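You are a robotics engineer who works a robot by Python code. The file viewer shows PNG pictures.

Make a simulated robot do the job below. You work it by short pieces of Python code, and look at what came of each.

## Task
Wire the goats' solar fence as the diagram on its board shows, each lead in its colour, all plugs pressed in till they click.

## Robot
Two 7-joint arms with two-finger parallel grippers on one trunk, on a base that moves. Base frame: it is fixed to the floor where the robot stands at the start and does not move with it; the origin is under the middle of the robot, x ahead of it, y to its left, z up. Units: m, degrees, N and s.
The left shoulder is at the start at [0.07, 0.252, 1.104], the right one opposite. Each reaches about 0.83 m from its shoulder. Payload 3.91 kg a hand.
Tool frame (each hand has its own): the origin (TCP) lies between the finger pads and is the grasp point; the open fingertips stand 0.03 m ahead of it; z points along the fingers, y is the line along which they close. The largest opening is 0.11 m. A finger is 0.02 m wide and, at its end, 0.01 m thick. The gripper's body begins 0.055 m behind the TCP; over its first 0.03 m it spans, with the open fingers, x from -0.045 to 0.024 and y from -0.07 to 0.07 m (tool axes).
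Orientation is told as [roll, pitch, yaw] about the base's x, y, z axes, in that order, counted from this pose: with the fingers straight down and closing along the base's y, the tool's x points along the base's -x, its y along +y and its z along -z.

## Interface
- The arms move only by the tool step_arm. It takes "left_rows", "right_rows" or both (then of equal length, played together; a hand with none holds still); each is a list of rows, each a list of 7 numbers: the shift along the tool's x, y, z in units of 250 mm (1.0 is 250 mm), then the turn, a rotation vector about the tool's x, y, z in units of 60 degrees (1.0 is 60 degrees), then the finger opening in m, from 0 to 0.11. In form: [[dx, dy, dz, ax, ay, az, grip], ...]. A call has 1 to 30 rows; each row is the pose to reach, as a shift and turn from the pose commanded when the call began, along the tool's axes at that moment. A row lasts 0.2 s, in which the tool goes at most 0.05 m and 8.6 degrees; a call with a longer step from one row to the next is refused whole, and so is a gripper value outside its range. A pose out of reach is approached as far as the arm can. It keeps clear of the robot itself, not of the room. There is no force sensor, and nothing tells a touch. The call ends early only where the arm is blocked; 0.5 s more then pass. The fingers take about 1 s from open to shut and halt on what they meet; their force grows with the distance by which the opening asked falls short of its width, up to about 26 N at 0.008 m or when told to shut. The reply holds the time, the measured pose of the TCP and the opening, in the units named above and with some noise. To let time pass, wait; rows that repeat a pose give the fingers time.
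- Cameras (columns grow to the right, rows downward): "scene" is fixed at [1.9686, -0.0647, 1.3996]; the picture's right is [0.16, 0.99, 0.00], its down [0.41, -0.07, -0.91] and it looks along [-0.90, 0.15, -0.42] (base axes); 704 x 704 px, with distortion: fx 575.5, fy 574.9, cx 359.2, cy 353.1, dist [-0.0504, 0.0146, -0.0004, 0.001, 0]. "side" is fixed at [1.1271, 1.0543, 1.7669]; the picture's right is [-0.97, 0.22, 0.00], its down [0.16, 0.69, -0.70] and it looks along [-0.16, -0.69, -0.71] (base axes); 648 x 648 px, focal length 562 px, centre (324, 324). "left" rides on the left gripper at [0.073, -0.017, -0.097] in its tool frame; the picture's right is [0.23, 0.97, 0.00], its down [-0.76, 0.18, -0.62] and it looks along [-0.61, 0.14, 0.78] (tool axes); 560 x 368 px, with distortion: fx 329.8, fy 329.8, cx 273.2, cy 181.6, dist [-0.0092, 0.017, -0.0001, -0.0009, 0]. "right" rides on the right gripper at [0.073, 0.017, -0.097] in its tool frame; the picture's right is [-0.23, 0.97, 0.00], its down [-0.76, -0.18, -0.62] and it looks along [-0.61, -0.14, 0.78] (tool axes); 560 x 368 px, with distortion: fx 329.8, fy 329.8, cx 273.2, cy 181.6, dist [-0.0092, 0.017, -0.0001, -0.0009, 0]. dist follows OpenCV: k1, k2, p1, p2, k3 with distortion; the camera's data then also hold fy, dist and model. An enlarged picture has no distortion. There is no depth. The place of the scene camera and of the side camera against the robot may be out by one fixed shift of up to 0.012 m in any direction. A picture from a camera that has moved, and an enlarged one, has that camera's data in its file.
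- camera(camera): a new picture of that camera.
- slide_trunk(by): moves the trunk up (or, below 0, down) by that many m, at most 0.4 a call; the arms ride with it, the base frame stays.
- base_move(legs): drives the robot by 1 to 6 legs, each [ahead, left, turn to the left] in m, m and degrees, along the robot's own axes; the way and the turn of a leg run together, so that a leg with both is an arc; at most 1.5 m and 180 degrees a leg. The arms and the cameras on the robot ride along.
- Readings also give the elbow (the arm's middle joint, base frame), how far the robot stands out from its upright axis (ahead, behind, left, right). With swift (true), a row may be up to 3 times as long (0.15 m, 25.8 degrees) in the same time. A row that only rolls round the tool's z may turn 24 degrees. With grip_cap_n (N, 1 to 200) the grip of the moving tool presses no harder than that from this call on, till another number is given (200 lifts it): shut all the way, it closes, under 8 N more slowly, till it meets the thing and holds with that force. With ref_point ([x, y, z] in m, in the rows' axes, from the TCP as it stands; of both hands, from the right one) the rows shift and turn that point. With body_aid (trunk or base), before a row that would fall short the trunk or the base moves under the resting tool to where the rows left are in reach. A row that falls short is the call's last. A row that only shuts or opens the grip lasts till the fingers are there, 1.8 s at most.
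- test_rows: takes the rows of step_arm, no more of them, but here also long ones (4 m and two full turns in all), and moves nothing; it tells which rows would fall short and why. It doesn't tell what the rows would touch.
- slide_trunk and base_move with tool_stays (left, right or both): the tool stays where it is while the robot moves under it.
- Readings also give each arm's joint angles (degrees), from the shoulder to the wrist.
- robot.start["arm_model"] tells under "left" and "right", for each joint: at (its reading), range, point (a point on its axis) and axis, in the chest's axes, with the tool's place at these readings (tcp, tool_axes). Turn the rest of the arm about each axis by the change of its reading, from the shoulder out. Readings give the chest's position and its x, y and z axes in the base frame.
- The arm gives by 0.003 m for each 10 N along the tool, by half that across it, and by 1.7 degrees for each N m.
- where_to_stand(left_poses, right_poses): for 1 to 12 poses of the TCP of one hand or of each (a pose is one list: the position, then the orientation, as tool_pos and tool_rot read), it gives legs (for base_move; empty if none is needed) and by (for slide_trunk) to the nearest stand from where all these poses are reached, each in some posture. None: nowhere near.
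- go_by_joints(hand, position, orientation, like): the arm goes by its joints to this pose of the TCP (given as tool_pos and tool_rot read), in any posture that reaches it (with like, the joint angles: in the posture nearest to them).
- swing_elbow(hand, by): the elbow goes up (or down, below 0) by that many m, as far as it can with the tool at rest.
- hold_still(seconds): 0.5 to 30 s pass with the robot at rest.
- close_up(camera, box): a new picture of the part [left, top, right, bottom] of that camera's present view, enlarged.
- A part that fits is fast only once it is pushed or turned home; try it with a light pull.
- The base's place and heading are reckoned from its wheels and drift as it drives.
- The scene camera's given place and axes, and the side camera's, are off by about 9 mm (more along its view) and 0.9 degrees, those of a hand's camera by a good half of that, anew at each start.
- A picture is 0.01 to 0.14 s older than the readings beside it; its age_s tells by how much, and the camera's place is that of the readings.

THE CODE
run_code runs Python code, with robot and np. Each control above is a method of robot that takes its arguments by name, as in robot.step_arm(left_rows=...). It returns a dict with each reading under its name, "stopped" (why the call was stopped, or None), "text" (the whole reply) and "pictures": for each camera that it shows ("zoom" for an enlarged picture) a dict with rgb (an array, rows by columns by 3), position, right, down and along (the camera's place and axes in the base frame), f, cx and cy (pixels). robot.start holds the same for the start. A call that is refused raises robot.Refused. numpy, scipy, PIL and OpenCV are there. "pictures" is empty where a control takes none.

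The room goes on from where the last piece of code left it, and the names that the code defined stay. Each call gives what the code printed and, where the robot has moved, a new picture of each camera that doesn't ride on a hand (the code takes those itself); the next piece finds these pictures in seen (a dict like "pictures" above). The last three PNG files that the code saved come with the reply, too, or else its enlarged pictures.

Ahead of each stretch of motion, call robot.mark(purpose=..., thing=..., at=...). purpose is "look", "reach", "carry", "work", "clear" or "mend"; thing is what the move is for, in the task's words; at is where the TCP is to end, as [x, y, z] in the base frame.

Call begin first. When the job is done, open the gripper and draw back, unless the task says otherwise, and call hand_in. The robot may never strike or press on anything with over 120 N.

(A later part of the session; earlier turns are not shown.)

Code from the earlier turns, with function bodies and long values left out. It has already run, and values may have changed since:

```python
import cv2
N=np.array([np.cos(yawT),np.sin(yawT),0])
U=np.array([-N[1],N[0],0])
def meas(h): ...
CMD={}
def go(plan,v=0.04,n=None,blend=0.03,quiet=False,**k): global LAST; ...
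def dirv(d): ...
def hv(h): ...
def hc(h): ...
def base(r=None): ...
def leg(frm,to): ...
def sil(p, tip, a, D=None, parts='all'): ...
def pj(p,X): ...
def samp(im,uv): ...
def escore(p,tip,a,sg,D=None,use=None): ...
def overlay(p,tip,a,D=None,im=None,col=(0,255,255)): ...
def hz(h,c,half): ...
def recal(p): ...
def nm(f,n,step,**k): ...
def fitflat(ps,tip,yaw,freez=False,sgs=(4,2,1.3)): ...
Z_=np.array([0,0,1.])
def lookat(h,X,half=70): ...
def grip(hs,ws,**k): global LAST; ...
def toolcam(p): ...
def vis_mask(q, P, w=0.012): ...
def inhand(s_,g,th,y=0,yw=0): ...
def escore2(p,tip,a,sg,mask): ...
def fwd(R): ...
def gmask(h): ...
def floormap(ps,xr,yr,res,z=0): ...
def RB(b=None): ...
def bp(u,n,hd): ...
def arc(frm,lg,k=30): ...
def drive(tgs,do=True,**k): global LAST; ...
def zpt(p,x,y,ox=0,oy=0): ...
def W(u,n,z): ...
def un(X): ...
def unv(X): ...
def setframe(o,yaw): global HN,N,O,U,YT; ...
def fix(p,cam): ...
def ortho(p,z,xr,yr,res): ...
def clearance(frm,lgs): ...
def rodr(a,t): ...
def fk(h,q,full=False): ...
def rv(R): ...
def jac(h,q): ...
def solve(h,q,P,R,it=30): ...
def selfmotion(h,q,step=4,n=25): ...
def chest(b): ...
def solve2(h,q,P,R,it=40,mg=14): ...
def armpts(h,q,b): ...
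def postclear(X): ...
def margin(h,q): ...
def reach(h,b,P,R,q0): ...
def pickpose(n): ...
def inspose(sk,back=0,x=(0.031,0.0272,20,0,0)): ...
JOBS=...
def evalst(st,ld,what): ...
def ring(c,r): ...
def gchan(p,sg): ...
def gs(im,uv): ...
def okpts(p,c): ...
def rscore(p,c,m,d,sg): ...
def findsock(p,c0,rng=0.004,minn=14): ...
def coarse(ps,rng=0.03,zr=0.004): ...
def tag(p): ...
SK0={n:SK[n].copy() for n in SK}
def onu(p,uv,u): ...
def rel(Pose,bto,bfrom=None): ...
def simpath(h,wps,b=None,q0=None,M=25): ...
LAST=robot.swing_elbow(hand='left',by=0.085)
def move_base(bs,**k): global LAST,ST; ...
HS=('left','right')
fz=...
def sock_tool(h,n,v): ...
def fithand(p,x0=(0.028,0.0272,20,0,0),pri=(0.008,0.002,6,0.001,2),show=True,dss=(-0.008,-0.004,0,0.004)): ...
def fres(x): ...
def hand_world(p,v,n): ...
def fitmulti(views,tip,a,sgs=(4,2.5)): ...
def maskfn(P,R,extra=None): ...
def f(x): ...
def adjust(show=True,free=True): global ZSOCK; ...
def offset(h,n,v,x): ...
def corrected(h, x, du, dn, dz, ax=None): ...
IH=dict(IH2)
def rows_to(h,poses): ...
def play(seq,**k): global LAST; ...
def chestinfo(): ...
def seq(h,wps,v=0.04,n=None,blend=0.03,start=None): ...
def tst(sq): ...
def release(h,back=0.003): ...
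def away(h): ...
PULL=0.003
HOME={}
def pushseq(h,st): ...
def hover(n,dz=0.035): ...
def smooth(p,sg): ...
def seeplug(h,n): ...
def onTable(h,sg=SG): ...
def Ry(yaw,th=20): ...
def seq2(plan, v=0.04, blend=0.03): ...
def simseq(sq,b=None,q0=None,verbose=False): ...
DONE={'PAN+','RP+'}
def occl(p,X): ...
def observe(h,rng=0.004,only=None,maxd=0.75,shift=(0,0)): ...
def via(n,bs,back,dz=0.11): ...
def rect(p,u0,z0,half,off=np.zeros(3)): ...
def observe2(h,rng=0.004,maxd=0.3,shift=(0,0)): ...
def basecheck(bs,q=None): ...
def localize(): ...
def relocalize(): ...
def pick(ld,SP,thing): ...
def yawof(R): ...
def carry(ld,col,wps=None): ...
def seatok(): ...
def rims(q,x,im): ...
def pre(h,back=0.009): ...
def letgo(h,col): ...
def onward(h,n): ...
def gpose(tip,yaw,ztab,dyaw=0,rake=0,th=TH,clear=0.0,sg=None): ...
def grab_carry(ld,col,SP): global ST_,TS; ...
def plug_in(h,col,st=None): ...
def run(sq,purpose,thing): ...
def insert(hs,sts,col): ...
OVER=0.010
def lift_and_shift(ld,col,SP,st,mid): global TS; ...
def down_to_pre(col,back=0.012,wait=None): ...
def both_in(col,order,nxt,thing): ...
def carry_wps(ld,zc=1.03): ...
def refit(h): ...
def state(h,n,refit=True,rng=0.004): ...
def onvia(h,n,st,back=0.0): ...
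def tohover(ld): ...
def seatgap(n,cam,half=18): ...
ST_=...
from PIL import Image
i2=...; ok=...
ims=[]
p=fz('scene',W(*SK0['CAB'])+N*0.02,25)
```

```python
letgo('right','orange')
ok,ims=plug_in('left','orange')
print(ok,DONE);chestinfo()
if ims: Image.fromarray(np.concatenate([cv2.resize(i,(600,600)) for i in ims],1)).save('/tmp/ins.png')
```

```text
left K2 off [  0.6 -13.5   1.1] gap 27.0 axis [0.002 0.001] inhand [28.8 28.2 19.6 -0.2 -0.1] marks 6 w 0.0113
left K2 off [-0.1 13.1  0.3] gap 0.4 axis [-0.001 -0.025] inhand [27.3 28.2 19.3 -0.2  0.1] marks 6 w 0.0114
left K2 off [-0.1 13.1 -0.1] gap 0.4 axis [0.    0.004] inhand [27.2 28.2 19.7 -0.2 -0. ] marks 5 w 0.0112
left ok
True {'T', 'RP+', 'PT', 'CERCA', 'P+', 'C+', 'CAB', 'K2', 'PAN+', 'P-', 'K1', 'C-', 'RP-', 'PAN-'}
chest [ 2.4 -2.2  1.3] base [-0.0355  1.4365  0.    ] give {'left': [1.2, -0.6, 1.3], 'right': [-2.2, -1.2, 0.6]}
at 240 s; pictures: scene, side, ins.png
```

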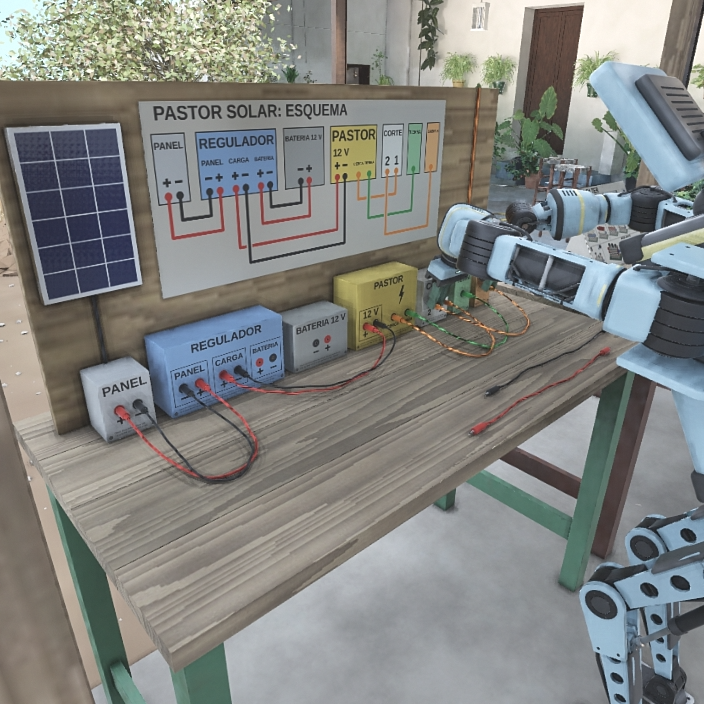

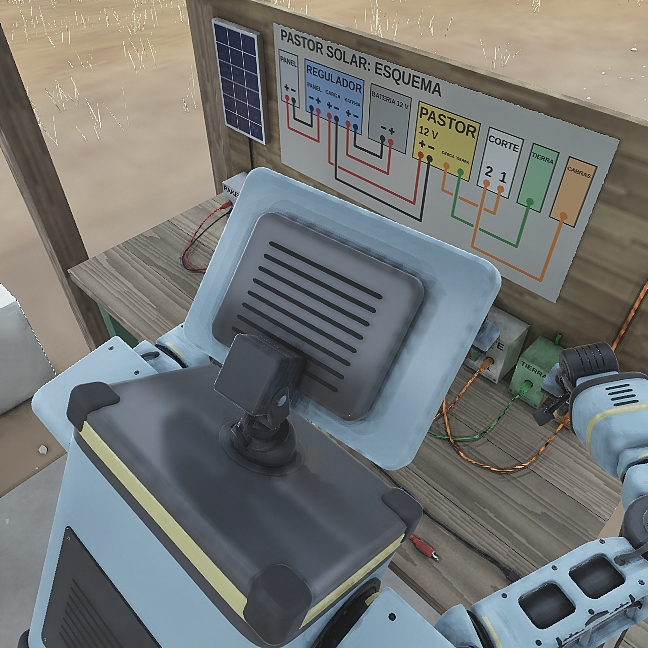

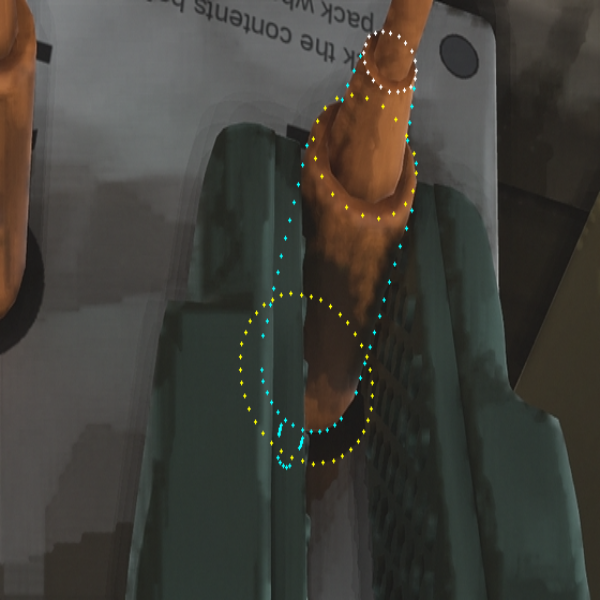

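```python
for st in [(0.08,1.52,0),(0.05,1.51,0),(0.03,1.50,0)]:
    print('==',st)
    plan={h:onvia(h,'G'+h[0],st) for h in HS}
    sq=seq2(plan,0.04,0.02);qq=simseq(sq);print(len(sq['left']),tst(sq));bs=bp(st[0],st[1],180+st[2]);basecheck(bs,qq)
    s2={h:seq(h,[hover('G'+h[0],0.0)],start=via('G'+h[0],base(),0,0.10)) for h in HS}
    simseq(s2,bs,qq)
```

```text
== (0.08, 1.52, 0)
via [-0.3547  0.9784  0.9716]
via [0.1162 0.976  0.9716]
left post 0.474 margin 15 6 q [ 143.   53. -111.  115.   92. -100.  149.]
right post 1.067 margin 16 6 q [ 139.   27. -105.  107.  -80.   99.  -13.]
arms apart 0.227
16 True
('left', 'post', 0.474, 'min n arm', 0.978, 'tcp n', 0.978, 'end', array([-0.237,  1.061,  0.972]))
('right', 'post', 1.067, 'min n arm', 0.976, 'tcp n', 0.976, 'end', array([0.233, 1.06 , 0.972]))
base n
1.436
left post 0.595 margin 17 6 q [ 133.   51. -116.  115.   82.  -90.  153.]
right post 1.179 margin 17 6 q [ 129.   25. -111.  107.  -90.   91.  -10.]
arms apart 0.341
== (0.05, 1.51, 0)
via [-0.3246  0.9883  0.9716]
via [0.1462 0.9859 0.9716]
left post 0.489 margin 15 6 q [ 143.   49. -110.  117.   94. -100.  155.]
right post 1.096 margin 16 6 q [ 140.   32. -106.  112.  -81.   99.  -14.]
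arms apart 0.227
16 True
('left', 'post', 0.489, 'min n arm', 0.988, 'tcp n', 0.988, 'end', array([-0.237,  1.061,  0.972]))
('right', 'post', 1.096, 'min n arm', 0.986, 'tcp n', 0.986, 'end', array([0.233, 1.06 , 0.972]))
base n
1.436
left post 0.577 margin 14 7 q [ 133.   48. -116.  117.   83.  -90.  158.]
right post 1.179 margin 17 6 q [ 130.   31. -112.  112.  -91.   91.  -10.]
arms apart 0.341
== (0.03, 1.5, 0)
via [-0.3046  0.9982  0.9716]
via [0.1662 0.9959 0.9716]
left post 0.499 margin 13 7 q [ 143.   47. -109.  119.   96.  -99.  159.]
right post 1.115 margin 16 6 q [ 140.   36. -106.  115.  -81.   99.  -14.]
arms apart 0.227
16 True
('left', 'post', 0.499, 'min n arm', 0.998, 'tcp n', 0.998, 'end', array([-0.237,  1.061,  0.972]))
('right', 'post', 1.115, 'min n arm', 0.996, 'tcp n', 0.996, 'end', array([0.233, 1.06 , 0.972]))
base n
1.436
left post 0.567 margin 10 7 q [ 132.   45. -115.  118.   84.  -91.  162.]
right post 1.179 margin 17 6 q [ 130.   35. -113.  115.  -92.   91.  -10.]
arms apart 0.341
at 240 s; pictures: scene, side
```

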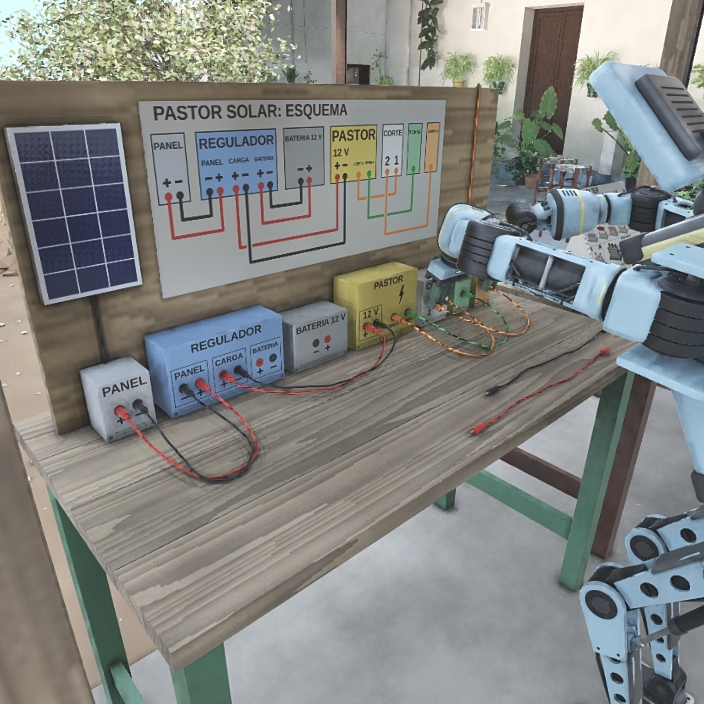

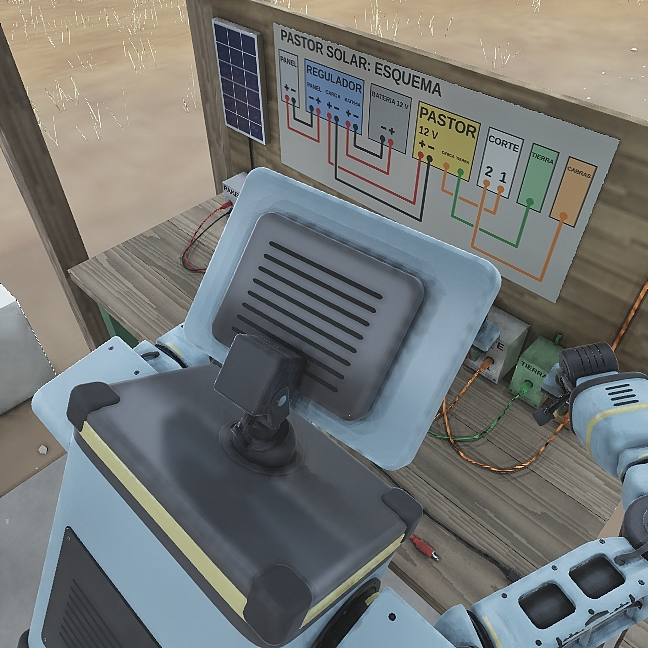

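```python
st=(0.055,1.51,0);bs=bp(st[0],st[1],180)
plan={h:onvia(h,'G'+h[0],st) for h in HS};sq=seq2(plan,0.04,0.02);qq=simseq(sq)
s2={h:seq(h,[hover('G'+h[0],0.0)],start=via('G'+h[0],base(),0,0.10)) for h in HS};q2=simseq(s2,bs,qq)
X=np.array([un(p) for p in armpts('right',q2['right'],bs)[0]]);print(X.round(3))
if X[X[:,0]>0.3][:,2].min()>1.1 if (X[:,0]>0.3).any() else True:
    if run(sq,'reach','plugs of the black battery lead'):
        robot.mark(purpose='reach',thing='plugs of the black battery lead',at=[float(c) for c in hover('Gl')[0]])
        move_base(bs);localize()
        Image.fromarray(np.concatenate([hc(h)['rgb'] for h in HS],1)).save('/tmp/hands.png')
```

```text
via [-0.3296  0.9883  0.9716]
via [0.1412 0.9859 0.9716]
left post 0.486 margin 15 6 q [ 143.   50. -110.  117.   94. -100.  154.]
right post 1.091 margin 16 6 q [ 140.   32. -105.  111.  -80.   99.  -13.]
arms apart 0.227
left post 0.579 margin 14 7 q [ 133.   48. -116.  117.   83.  -90.  158.]
right post 1.179 margin 17 6 q [ 130.   30. -112.  111.  -91.   91.  -10.]
arms apart 0.341
[[0.307 1.443 1.103]
 [0.327 1.4   1.109]
 [0.348 1.358 1.116]
 [0.368 1.315 1.122]
 [0.388 1.272 1.128]
 [0.408 1.229 1.135]
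 [0.429 1.187 1.141]
 [0.449 1.144 1.147]
 [0.449 1.144 1.147]
 [0.409 1.132 1.133]
 [0.369 1.12  1.119]
 [0.329 1.108 1.106]
 [0.289 1.096 1.092]
 [0.248 1.084 1.078]
 [0.208 1.072 1.064]
 [0.168 1.06  1.05 ]]
left post 0.486 margin 15 6 q [ 143.   50. -110.  117.   94. -100.  154.]
right post 1.091 margin 16 6 q [ 140.   32. -105.  111.  -80.   99.  -13.]
arms apart 0.227
base [0.0629 1.506 ] 0.4 None chest axes: [[-0.692, -0.5304, -0.4897], [0.6081, -0.7938, 0.0004], [-0.3889, -0.2975, 0.8719]]
left 0 marks 
right 0 marks 
base [0.063 1.506] 0.4
at 245 s; pictures: scene, side, hands.png
```

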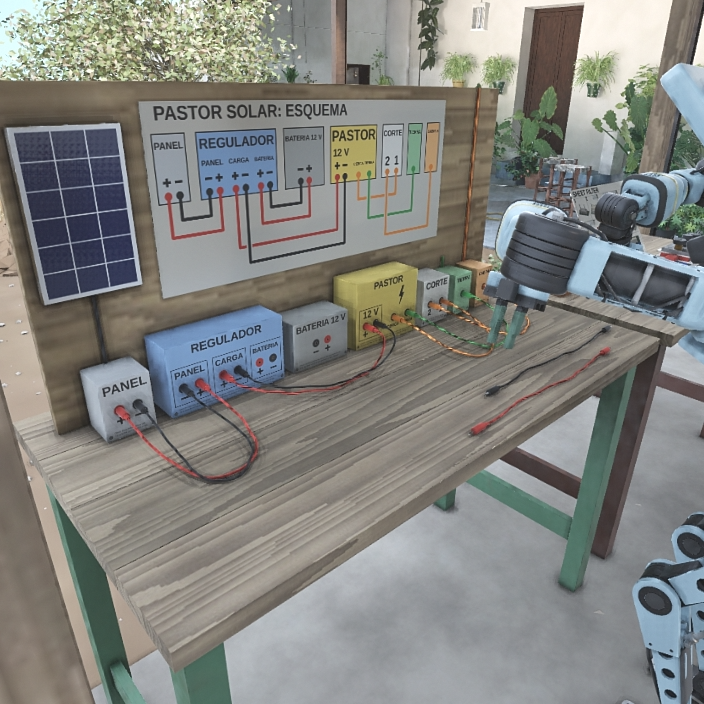

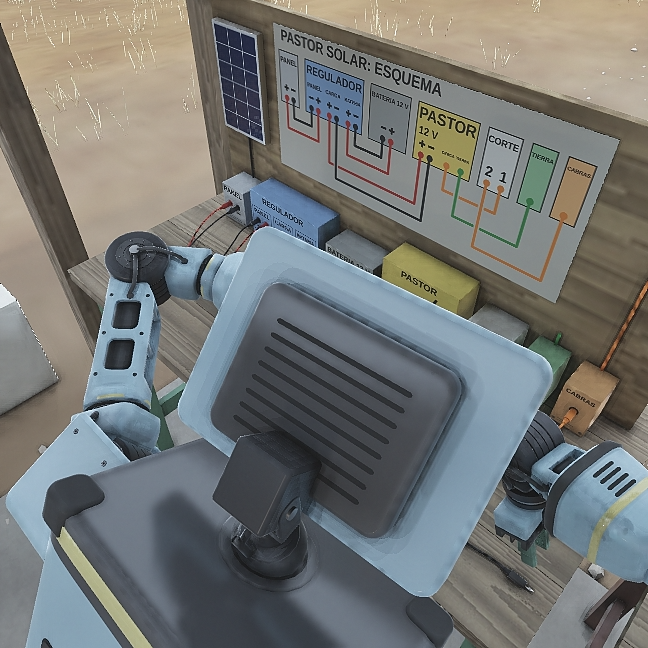

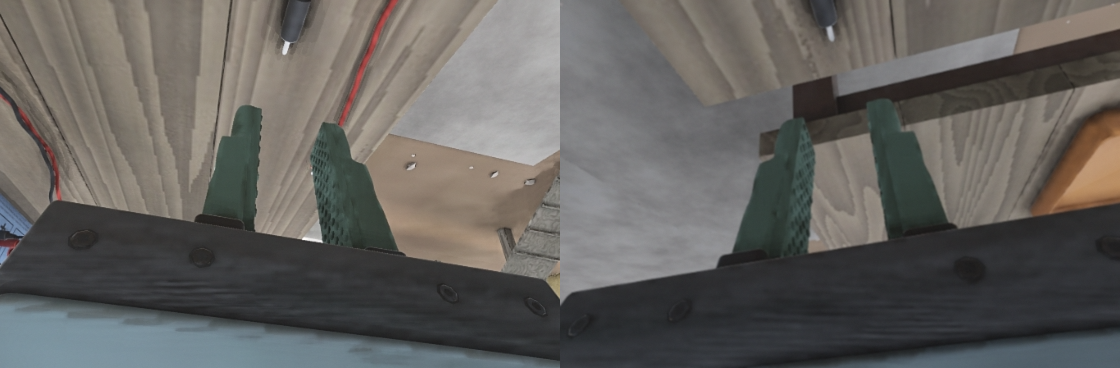

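```python
SP=tohover('G')
if SP: Image.fromarray(np.concatenate([cv2.resize(SP[h]['im'],(600,600)) for h in HS],1)).save('/tmp/sp.png')
chestinfo()
```

```text
left post 0.582 margin 16 7 q [ 137.   50. -115.  118.   87.  -93.  156.]
right post 1.179 margin 19 6 q [ 134.   30. -110.  113.  -87.   94.   -9.]
arms apart 0.341
left Gl vs map [-2.5  0.6  0. ] yaw -0.0 free z 0.2 score 2.67 2.67
right Gr vs map [-3.1 -1.4  0. ] yaw 0.2 free z 0.0 score 2.62 2.62
chest [-3.7  3.   1.9] base [0.0632 1.5062 0.    ] give {'left': [0.6, -0.1, 1.9], 'right': [-0.5, 2.9, -2.2]}
at 246 s; pictures: scene, side, sp.png
```

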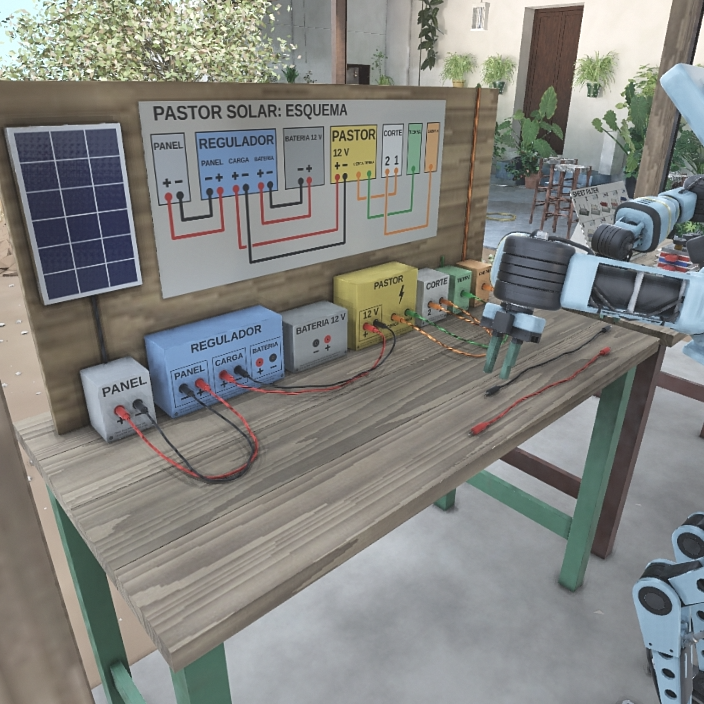

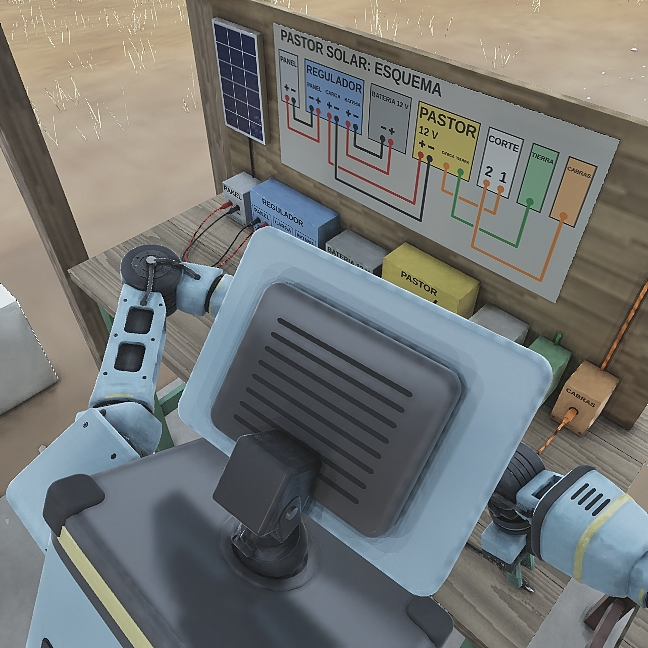

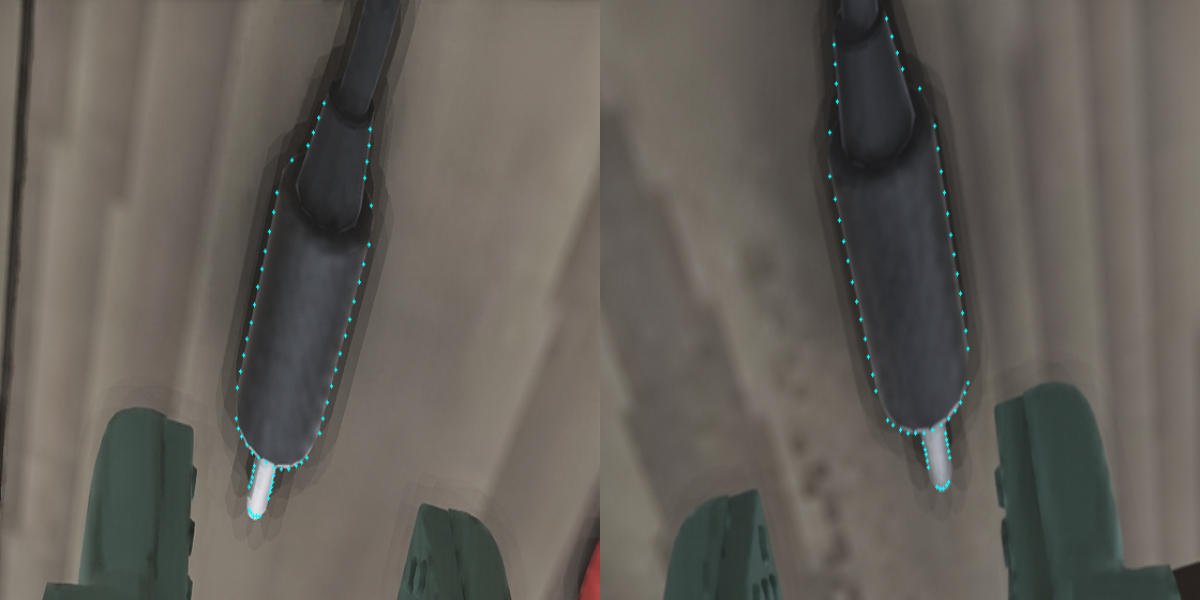

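```python
TS=dict(zip(HS,JOBS['G']))
for st in [(-0.49,1.445,0),(-0.45,1.445,0),(-0.42,1.44,0)]:
    print('=====',st);bs=bp(st[0],st[1],180+st[2]);b=un(np.r_[base()[:2],0]);du,dn=b[0]-st[0],b[1]-st[1]
    mid={'left':(-0.635+du,0.90+dn,1.055,20),'right':(-0.335+du,0.90+dn,1.055,-20)};print(mid)
    wps={}
    for h,sg in(('left',1),('right',-1)):
        P,R=CMD[h];u,n,z,yw=mid[h];wps[h]=[(P+Z_*0.02+U*sg*0.012,R,0),(W(u,n,z),Ry(yw,23),0)]
    sq=seq2(wps,0.04,0.025);qq=simseq(sq);basecheck(bs,qq)
    stt={h:(*rel(sq[h][-1][:2],base(),bs),0) for h in HS}
    s2={h:seq(h,[(W(SK0[TS[h]][0],0.82,0.96),Ry(0,20),0),pre(h,0.012)],start=stt[h],n=10) for h in HS};q2=simseq(s2,bs,qq)
    for st2 in [(-0.06,1.52,0),(-0.04,1.54,0)]:
        v={h:rel(hover('H'+h[0],0.10)[:2],bp(st2[0],st2[1],180),bs) for h in HS};print('via',[un(v[h][0]).round(3) for h in HS])
        s3={h:seq(h,[(*v[h],0.02)],start=s2[h][-1],n=10) for h in HS};q3=simseq(s3,bs,q2)
```

```text
===== (-0.49, 1.445, 0)
{'left': (np.float64(-0.08183925112448975), np.float64(0.9611739417879551), 1.055, 20), 'right': (np.float64(0.21816074887551024), np.float64(0.9611739417879551), 1.055, -20)}
left post 0.586 margin 16 7 q [ 144.   30. -100.  102.   88.  -89.   90.]
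right post 1.166 margin 18 6 q [144.  33. -99. 104. -92.  90. -91.]
arms apart 0.249
('left', 'post', 0.125, 'min n arm', 0.969, 'tcp n', 0.899, 'end', array([-0.631,  0.899,  1.055]))
('right', 'post', 0.663, 'min n arm', 0.971, 'tcp n', 0.901, 'end', array([-0.331,  0.901,  1.055]))
base n
1.445
left post 0.13 margin 26 4 q [ 126.   11. -103.   68.   84.  -72.   59.]
right post 0.611 margin 26 4 q [ 126.   11. -102.   68.  -97.   72. -121.]
arms apart 0.111
via [array([-0.803,  1.052,  0.972]), array([-0.332,  1.047,  0.972])]
left post 0.005 margin 13 6 q [ 146.   58. -111.  129.   94. -102.  157.]
right post 0.594 margin 14 6 q [ 138.   30. -101.  121.  -78.  101.   -3.]
arms apart 0.119
via [array([-0.823,  1.032,  0.972]), array([-0.352,  1.027,  0.972])]
left post 0.004 margin 13 6 q [ 145.   60. -111.  125.   92. -102.  151.]
right post 0.584 margin 14 6 q [ 137.   27. -101.  115.  -78.  101.   -5.]
arms apart 0.119
===== (-0.45, 1.445, 0)
{'left': (np.float64(-0.12183925112448979), np.float64(0.9611739417879551), 1.055, 20), 'right': (np.float64(0.1781607488755102), np.float64(0.9611739417879551), 1.055, -20)}
left post 0.586 margin 16 7 q [ 145.   36. -101.  105.   88.  -88.   86.]
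right post 1.154 margin 18 6 q [143.  27. -98. 101. -92.  90. -88.]
arms apart 0.249
('left', 'post', 0.134, 'min n arm', 0.969, 'tcp n', 0.899, 'end', array([-0.631,  0.899,  1.055]))
('right', 'post', 0.663, 'min n arm', 0.97, 'tcp n', 0.901, 'end', array([-0.331,  0.901,  1.055]))
base n
1.445
left post 0.138 margin 26 1 q [ 127.   17. -103.   73.   84.  -71.   58.]
right post 0.611 margin 22 4 q [ 125.    5. -101.   62.  -97.   73. -121.]
arms apart 0.111
via [array([-0.763,  1.052,  0.972]), array([-0.292,  1.047,  0.972])]
left post 0.043 margin 13 6 q [ 146.   58. -111.  129.   94. -102.  157.]
right post 0.611 margin 14 6 q [ 138.   31. -101.  121.  -78.  101.   -3.]
arms apart 0.119
via [array([-0.783,  1.032,  0.972]), array([-0.312,  1.027,  0.972])]
left post 0.04 margin 13 6 q [ 145.   60. -111.  125.   92. -102.  151.]
right post 0.605 margin 14 6 q [ 137.   27. -101.  115.  -79.  101.   -5.]
arms apart 0.119
===== (-0.42, 1.44, 0)
{'left': (np.float64(-0.15183925112448976), np.float64(0.9661739417879552), 1.055, 20), 'right': (np.float64(0.14816074887551023), np.float64(0.9661739417879552), 1.055, -20)}
left post 0.586 margin 16 7 q [ 146.   41. -101.  107.   88.  -88.   84.]
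right post 1.134 margin 18 6 q [143.  23. -97.  99. -91.  91. -85.]
arms apart 0.249
('left', 'post', 0.14, 'min n arm', 0.968, 'tcp n', 0.898, 'end', array([-0.631,  0.898,  1.055]))
('right', 'post', 0.663, 'min n arm', 0.97, 'tcp n', 0.901, 'end', array([-0.331,  0.901,  1.055]))
base n
1.44
left post 0.145 margin 25 1 q [ 128.   22. -104.   77.   83.  -70.   57.]
right post 0.611 margin 20 4 q [ 125.    0. -101.   58.  -97.   73. -120.]
arms apart 0.111
via [array([-0.733,  1.047,  0.972]), array([-0.262,  1.042,  0.972])]
left post 0.072 margin 13 6 q [ 146.   58. -111.  129.   94. -102.  157.]
right post 0.618 margin 14 6 q [ 138.   31. -101.  121.  -78.  101.   -3.]
arms apart 0.119
via [array([-0.753,  1.027,  0.972]), array([-0.282,  1.022,  0.972])]
left post 0.068 margin 13 6 q [ 145.   60. -111.  125.   92. -102.  151.]
right post 0.615 margin 14 6 q [ 137.   27. -101.  115.  -79.  101.   -5.]
arms apart 0.119
at 246 s; pictures: none, as the robot has not moved
```

```python
st=(-0.45,1.445,0);b=un(np.r_[base()[:2],0]);du,dn=b[0]-st[0],b[1]-st[1]
mid={'left':(-0.615+du,0.90+dn,1.055,20),'right':(-0.32+du,0.90+dn,1.055,-20)}
ims,ok=lift_and_shift('G','black',SP,st,mid);print(ok,{h:(IH[h]*[1e3,1e3,1,1e3,1]).round(1) for h in HS},[LAST[h+'_grip_width'] for h in HS])
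if ims: Image.fromarray(np.concatenate([cv2.resize(i,(600,600)) for i in ims],1)).save('/tmp/pk.png')
Image.fromarray(np.concatenate([hc(h)['rgb'] for h in HS],1)).save('/tmp/hands.png')
```

```text
height error {'left': -0.2, 'right': 0.3}
left s,g,th,y,yaw [28.4 26.2 20.2 -0.4  0. ] tip [-26.7  -0.3  36. ] score 2.48
  g from height 25.7 w 0.0114
right s,g,th,y,yaw [28.3 27.1 19.5  0.1 -0.1] tip [-26.6   0.   36.6] score 2.44
  g from height 27.2 w 0.0114
left post 0.584 margin 15 7 q [ 145.   33. -101.  104.   88.  -88.   88.]
right post 1.159 margin 18 6 q [143.  29. -98. 101. -92.  90. -89.]
arms apart 0.244
('left', 'post', 0.149, 'min n arm', 0.969, 'tcp n', 0.899, 'end', array([-0.611,  0.899,  1.055]))
('right', 'post', 0.678, 'min n arm', 0.969, 'tcp n', 0.901, 'end', array([-0.316,  0.901,  1.055]))
base n
1.445
base [-0.4608  1.4453] -0.6 None chest axes: [[-0.7019, -0.5192, -0.4876], [0.5951, -0.8036, -0.0011], [-0.3913, -0.2909, 0.8731]]
left 48 marks [-2.9 -0.1]
right 20 marks [-4.9  0.7]
 rms 0.24 max 0.8 view err [0.8 0.9 0.2 0.5 2.3 0.3]
base [-0.459  1.446] -0.8
True {'left': array([28.4, 26.2, 20.2, -0.4,  0. ]), 'right': array([28.3, 27.1, 19.5,  0.1, -0.1])} [0.0114, 0.0114]
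at 257 s; pictures: scene, side, pk.png, hands.png
```

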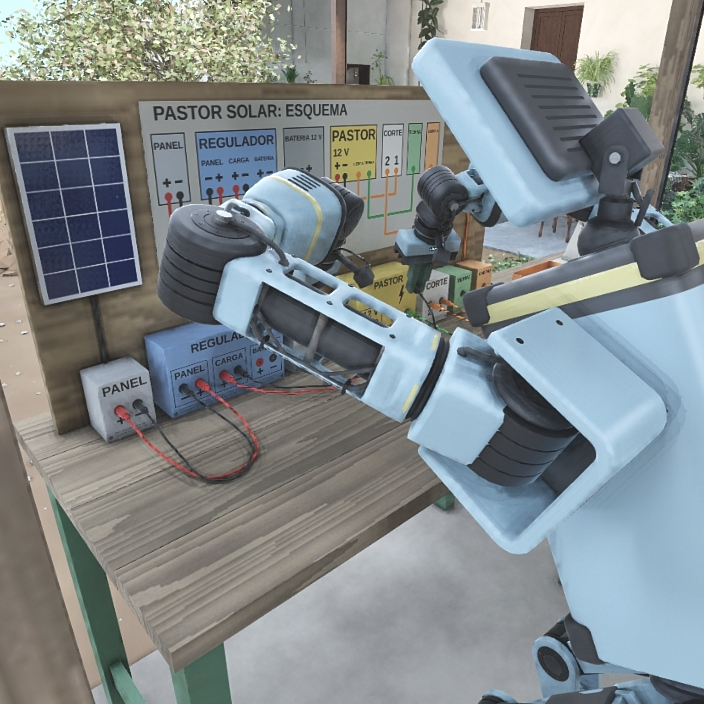

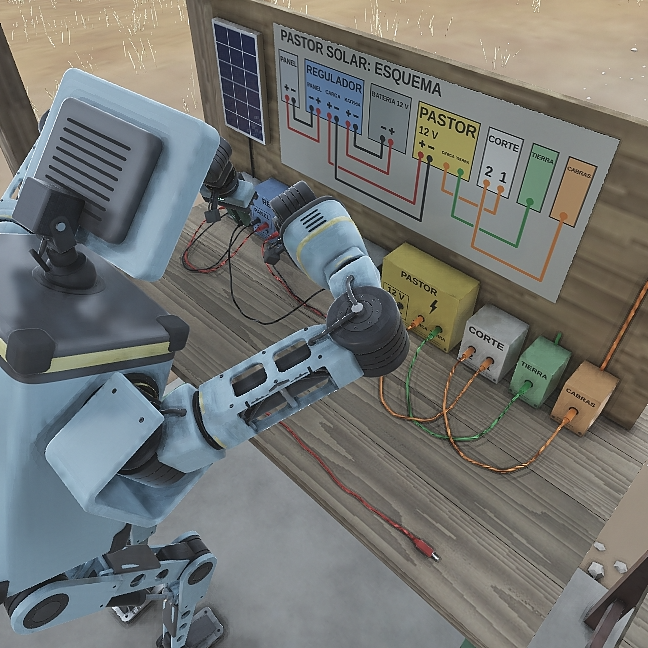

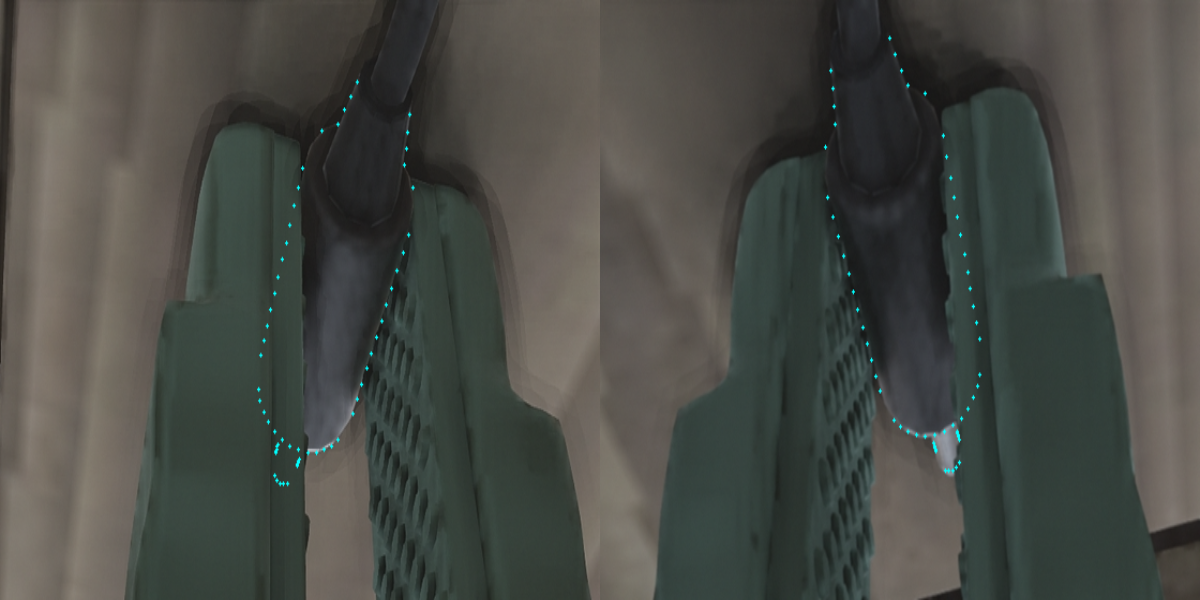

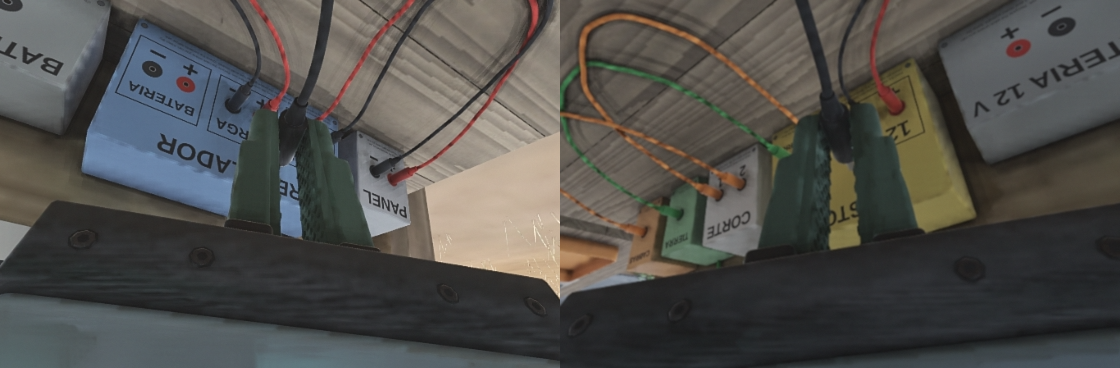

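```python
pr=pre('right',0.02);wt=(pr[0]+U*0.052,pr[1],0.0)
ST_=down_to_pre('black',wait={'right':[(W(-0.372,0.82,0.96),Ry(0,IH['right'][2]),0),wt]})
chestinfo()
if ST_ and ST_['left']: Image.fromarray(ST_['left']['im']).save('/tmp/ins.png')
Image.fromarray(np.concatenate([hc(h)['rgb'] for h in HS],1)).save('/tmp/hands.png')
```

```text
left post 0.158 margin 27 1 q [ 127.   17. -103.   73.   83.  -70.   59.]
right post 0.666 margin 27 6 q [ 126.   14. -102.   71.  -97.   72. -121.]
arms apart 0.163
left s,g,th,y,yaw [28.1 26.8 20.  -0.2  0.1] tip [-26.4  -0.2  36.4] score 2.32
right s,g,th,y,yaw [28.4 27.5 19.8 -0.  -0.1] tip [-26.7  -0.   37.1] score 2.33
marks 21
left RB- off [  0.6 -10.1   1.7] gap 23.6 axis [-0.002  0.006] inhand [28.1 26.8 20.  -0.2  0.1] marks 11 w 0.0114
chest [ 2.1 -3.2  5.2] base [-0.4589  1.4465  0.    ] give {'left': [-1.1, -2.8, -1.1], 'right': [1.0, -2.2, -0.7]}
at 259 s; pictures: scene, side, ins.png, hands.png
```

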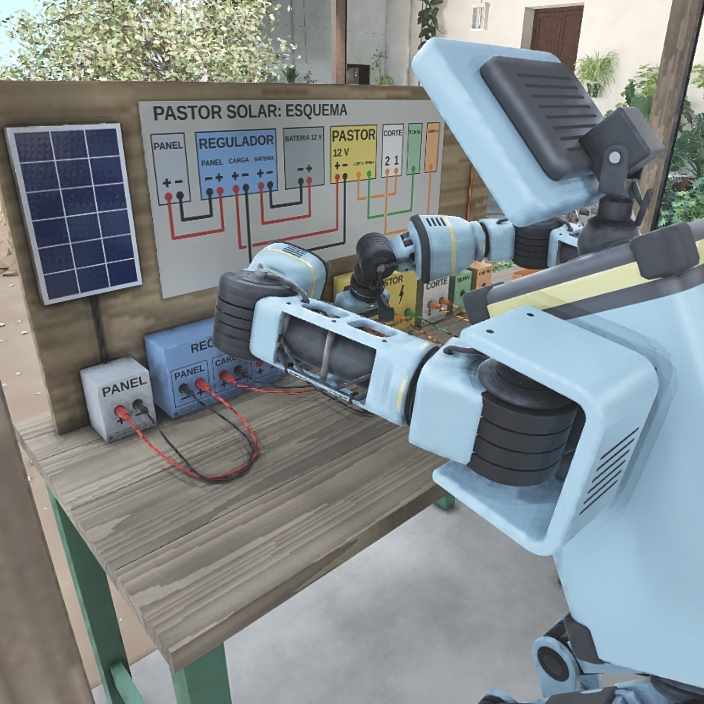

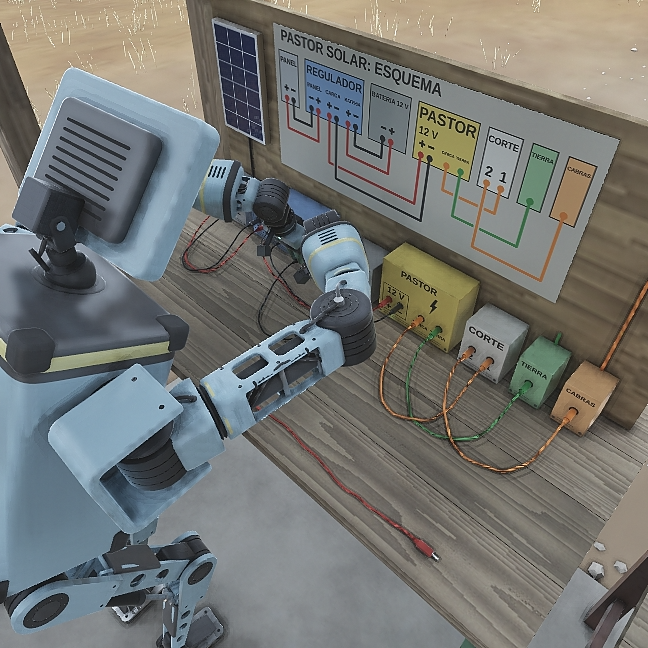

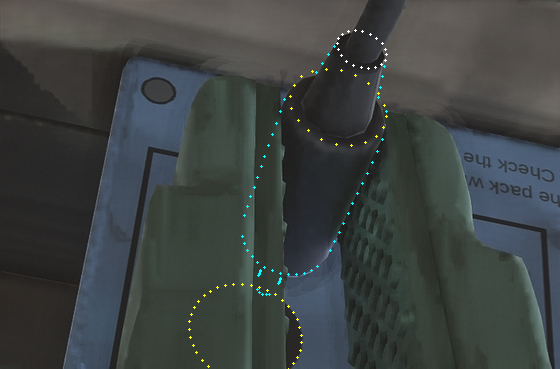

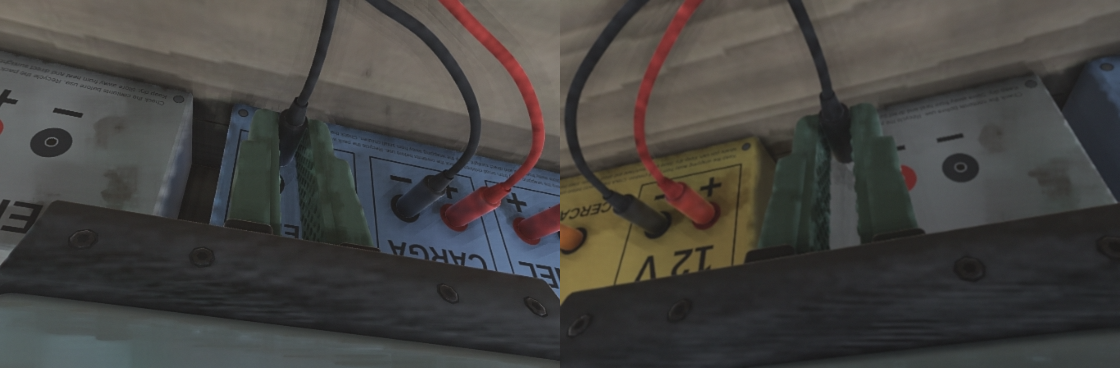

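```python
ok,ims=plug_in('left','black',ST_['left'])
if ok:
    vl=(W(-0.68,0.99,0.985),Ry(75),0.026)
    P,R=CMD['right'];pr=pre('right',0.012)
    plan={'left':away('left')+[(W(-0.635,0.89,0.99),Ry(35),0.026),vl],'right':[(P,R,0.0),(P,R,0.0),((P+pr[0])/2+N*0.002,pr[1],0.0),pr]}
    sq=seq2(plan,0.04,0.015);qq=simseq(sq,verbose=True)
    print([round(float(un(b[0])[0]-un(a[0])[0]),3) for a,b in zip(sq['left'],sq['right'])])
if ims: Image.fromarray(np.concatenate([cv2.resize(i,(600,400)) for i in ims],1)).save('/tmp/ins.png')
```

```text
left RB- off [ 0.1 12.7 -0.1] gap 0.8 axis [-0.003 -0.016] inhand [28.3 26.8 19.8 -0.2  0.2] marks 14 w 0.0114
left RB- off [-0.  12.5 -0.6] gap 1.0 axis [0.    0.011] inhand [28.1 26.7 19.9 -0.2  0. ] marks 13 w 0.0114
left ok
left post [0.247, 0.233, 0.212, 0.195, 0.18, 0.166, 0.153, 0.142, 0.135, 0.129, 0.122, 0.115, 0.11, 0.107] margin 15 6 q [ 142.   41. -105.  117.   94. -100.  149.]
right post 0.619 margin 22 4 q [ 125.    5. -100.   62.  -98.   73. -122.]
arms apart 0.164
[0.163, 0.163, 0.164, 0.176, 0.19, 0.204, 0.217, 0.228, 0.231, 0.235, 0.238, 0.242, 0.244, 0.245]
at 263 s; pictures: scene, side, ins.png
```

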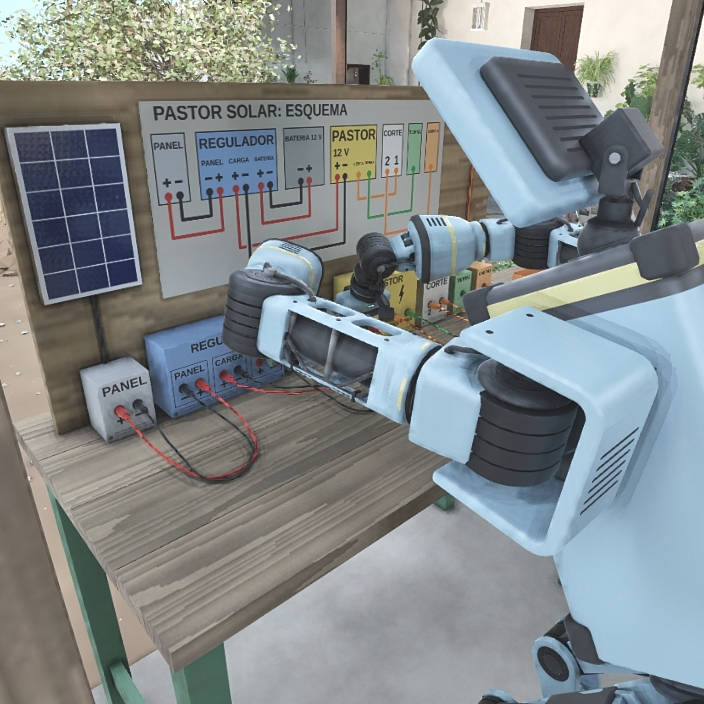

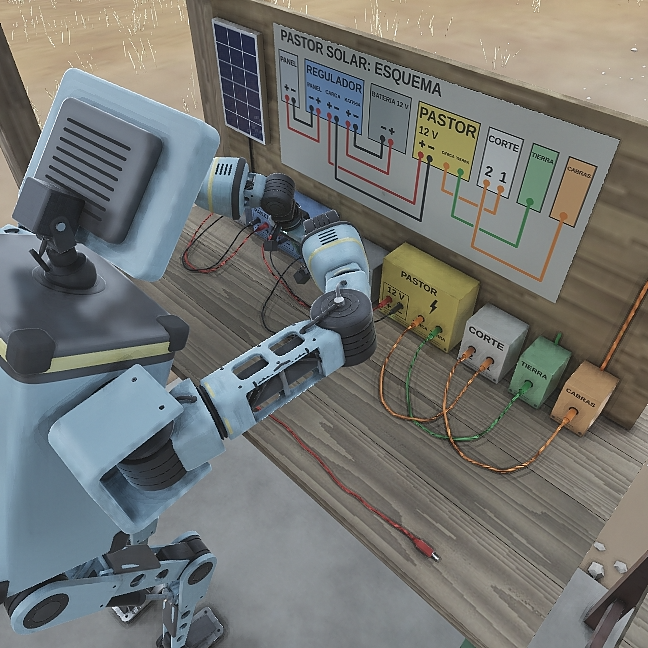

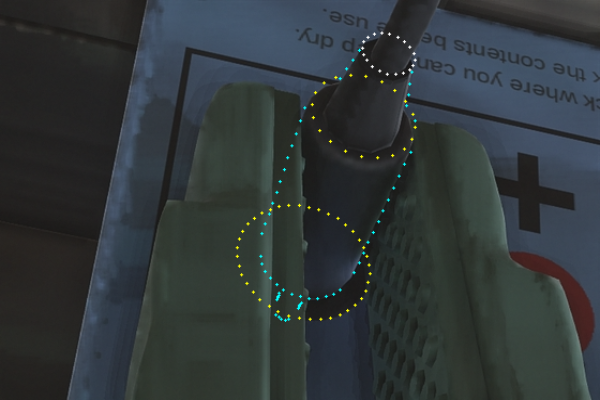

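```python
ims=[]
if tst(sq):
    robot.mark(purpose='carry',thing='black plug to BATERIA -',at=[float(c) for c in pr[0]]);play(sq)
    if not LAST['stopped'] and refit('right'):
        relocalize();s_=state('right','B-',rng=0.005)
        ok,ims=plug_in('right','black',s_);print(ok)
chestinfo()
if ims: Image.fromarray(np.concatenate([cv2.resize(i,(600,400)) for i in ims],1)).save('/tmp/ins.png')
```

```text
right s,g,th,y,yaw [28.5 27.7 19.8 -0.  -0.1] tip [-26.8  -0.1  37.4] score 2.32
marks 14
right B- off [ -0.5 -10.8  -0.5] gap 24.3 axis [0.004 0.001] inhand [28.5 27.8 19.8  0.1 -0.2] marks 12 w 0.0114
right B- off [ 0.  12.7  0.7] gap 0.8 axis [ 0.002 -0.027] inhand [28.1 27.8 19.9  0.1 -0.2] marks 13 w 0.0114
right B- off [ 0.1 13.   0.3] gap 0.5 axis [-0.  0.] inhand [28.5 27.8 20.1  0.  -0.1] marks 13 w 0.0114
right ok
True
chest [ 2.6 -1.5  7. ] base [-0.4578  1.4466  0.    ] give {'left': [-0.8, 0.2, -2.1], 'right': [2.3, -0.7, 0.1]}
at 270 s; pictures: scene, side, ins.png
```

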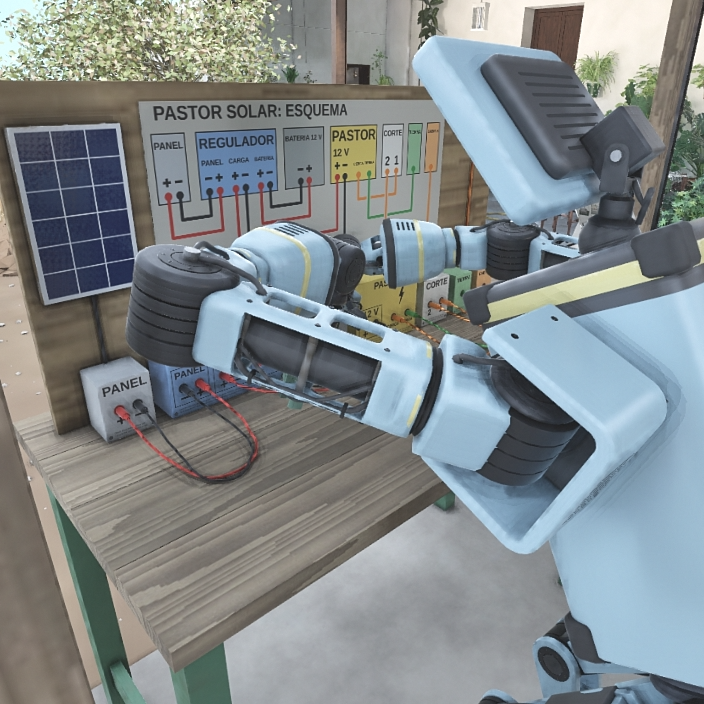

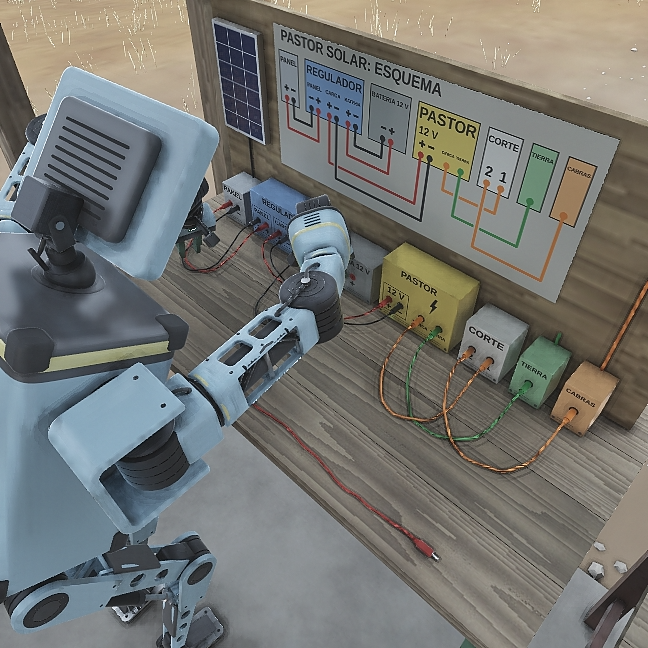

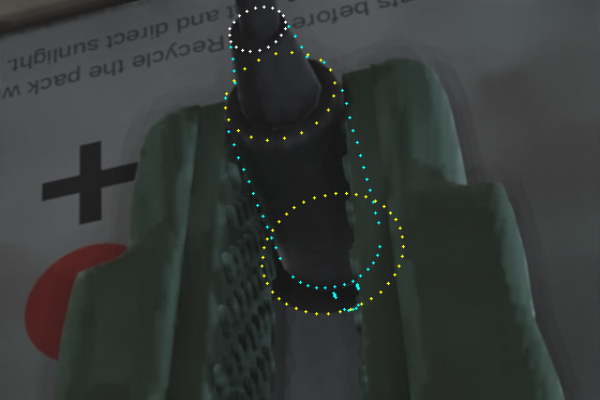

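```python
st=(-0.08,1.555,0);bs=bp(st[0],st[1],180)
sq={'right':seq('right',onvia('right','Hr',st),0.04,blend=0.02)};qq=simseq(sq);qq['left']=np.array(LAST['left_joint angles']);basecheck(bs,qq)
s0={'right':(*rel(sq['right'][-1][:2],base(),bs),0.026),'left':(*rel(CMD['left'],base(),bs),0.026)}
s2={h:seq(h,[hover('H'+h[0],0.035),hover('H'+h[0],0.0)],start=s0[h],blend=0.005) for h in HS};q2=simseq(s2,bs,qq)
if run(sq,'reach','plugs of the red battery lead'):
    robot.mark(purpose='reach',thing='plugs of the red battery lead',at=[float(c) for c in hover('Hl')[0]])
    move_base(bs);localize()
    Image.fromarray(np.concatenate([hc(h)['rgb'] for h in HS],1)).save('/tmp/hands.png')
```

```text
via [-0.2743  1.0164  0.9716]
right post 0.608 margin 15 6 q [ 139.   33. -104.  115.  -80.  100.  -11.]
('left', 'post', 0.104, 'min n arm', 1.01, 'tcp n', 0.995, 'end', array([-0.311,  1.106,  0.973]))
('right', 'post', 0.674, 'min n arm', 1.016, 'tcp n', 1.016, 'end', array([0.098, 1.122, 0.972]))
base n
1.447
left post 0.444 margin 12 7 q [ 131.   51. -114.  122.   82.  -92.  160.]
right post 1.043 margin 16 6 q [ 129.   31. -111.  115.  -92.   92.   -8.]
arms apart 0.289
right post 0.608 margin 15 6 q [ 139.   33. -104.  115.  -80.  100.  -11.]
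base [-0.0853  1.5558] 0.3 None chest axes: [[-0.6935, -0.5301, -0.4879], [0.6072, -0.7946, 0.0003], [-0.3878, -0.296, 0.8729]]
left 0 marks 
right 0 marks 
base [-0.085  1.556] 0.3
at 278 s; pictures: scene, side, hands.png
```

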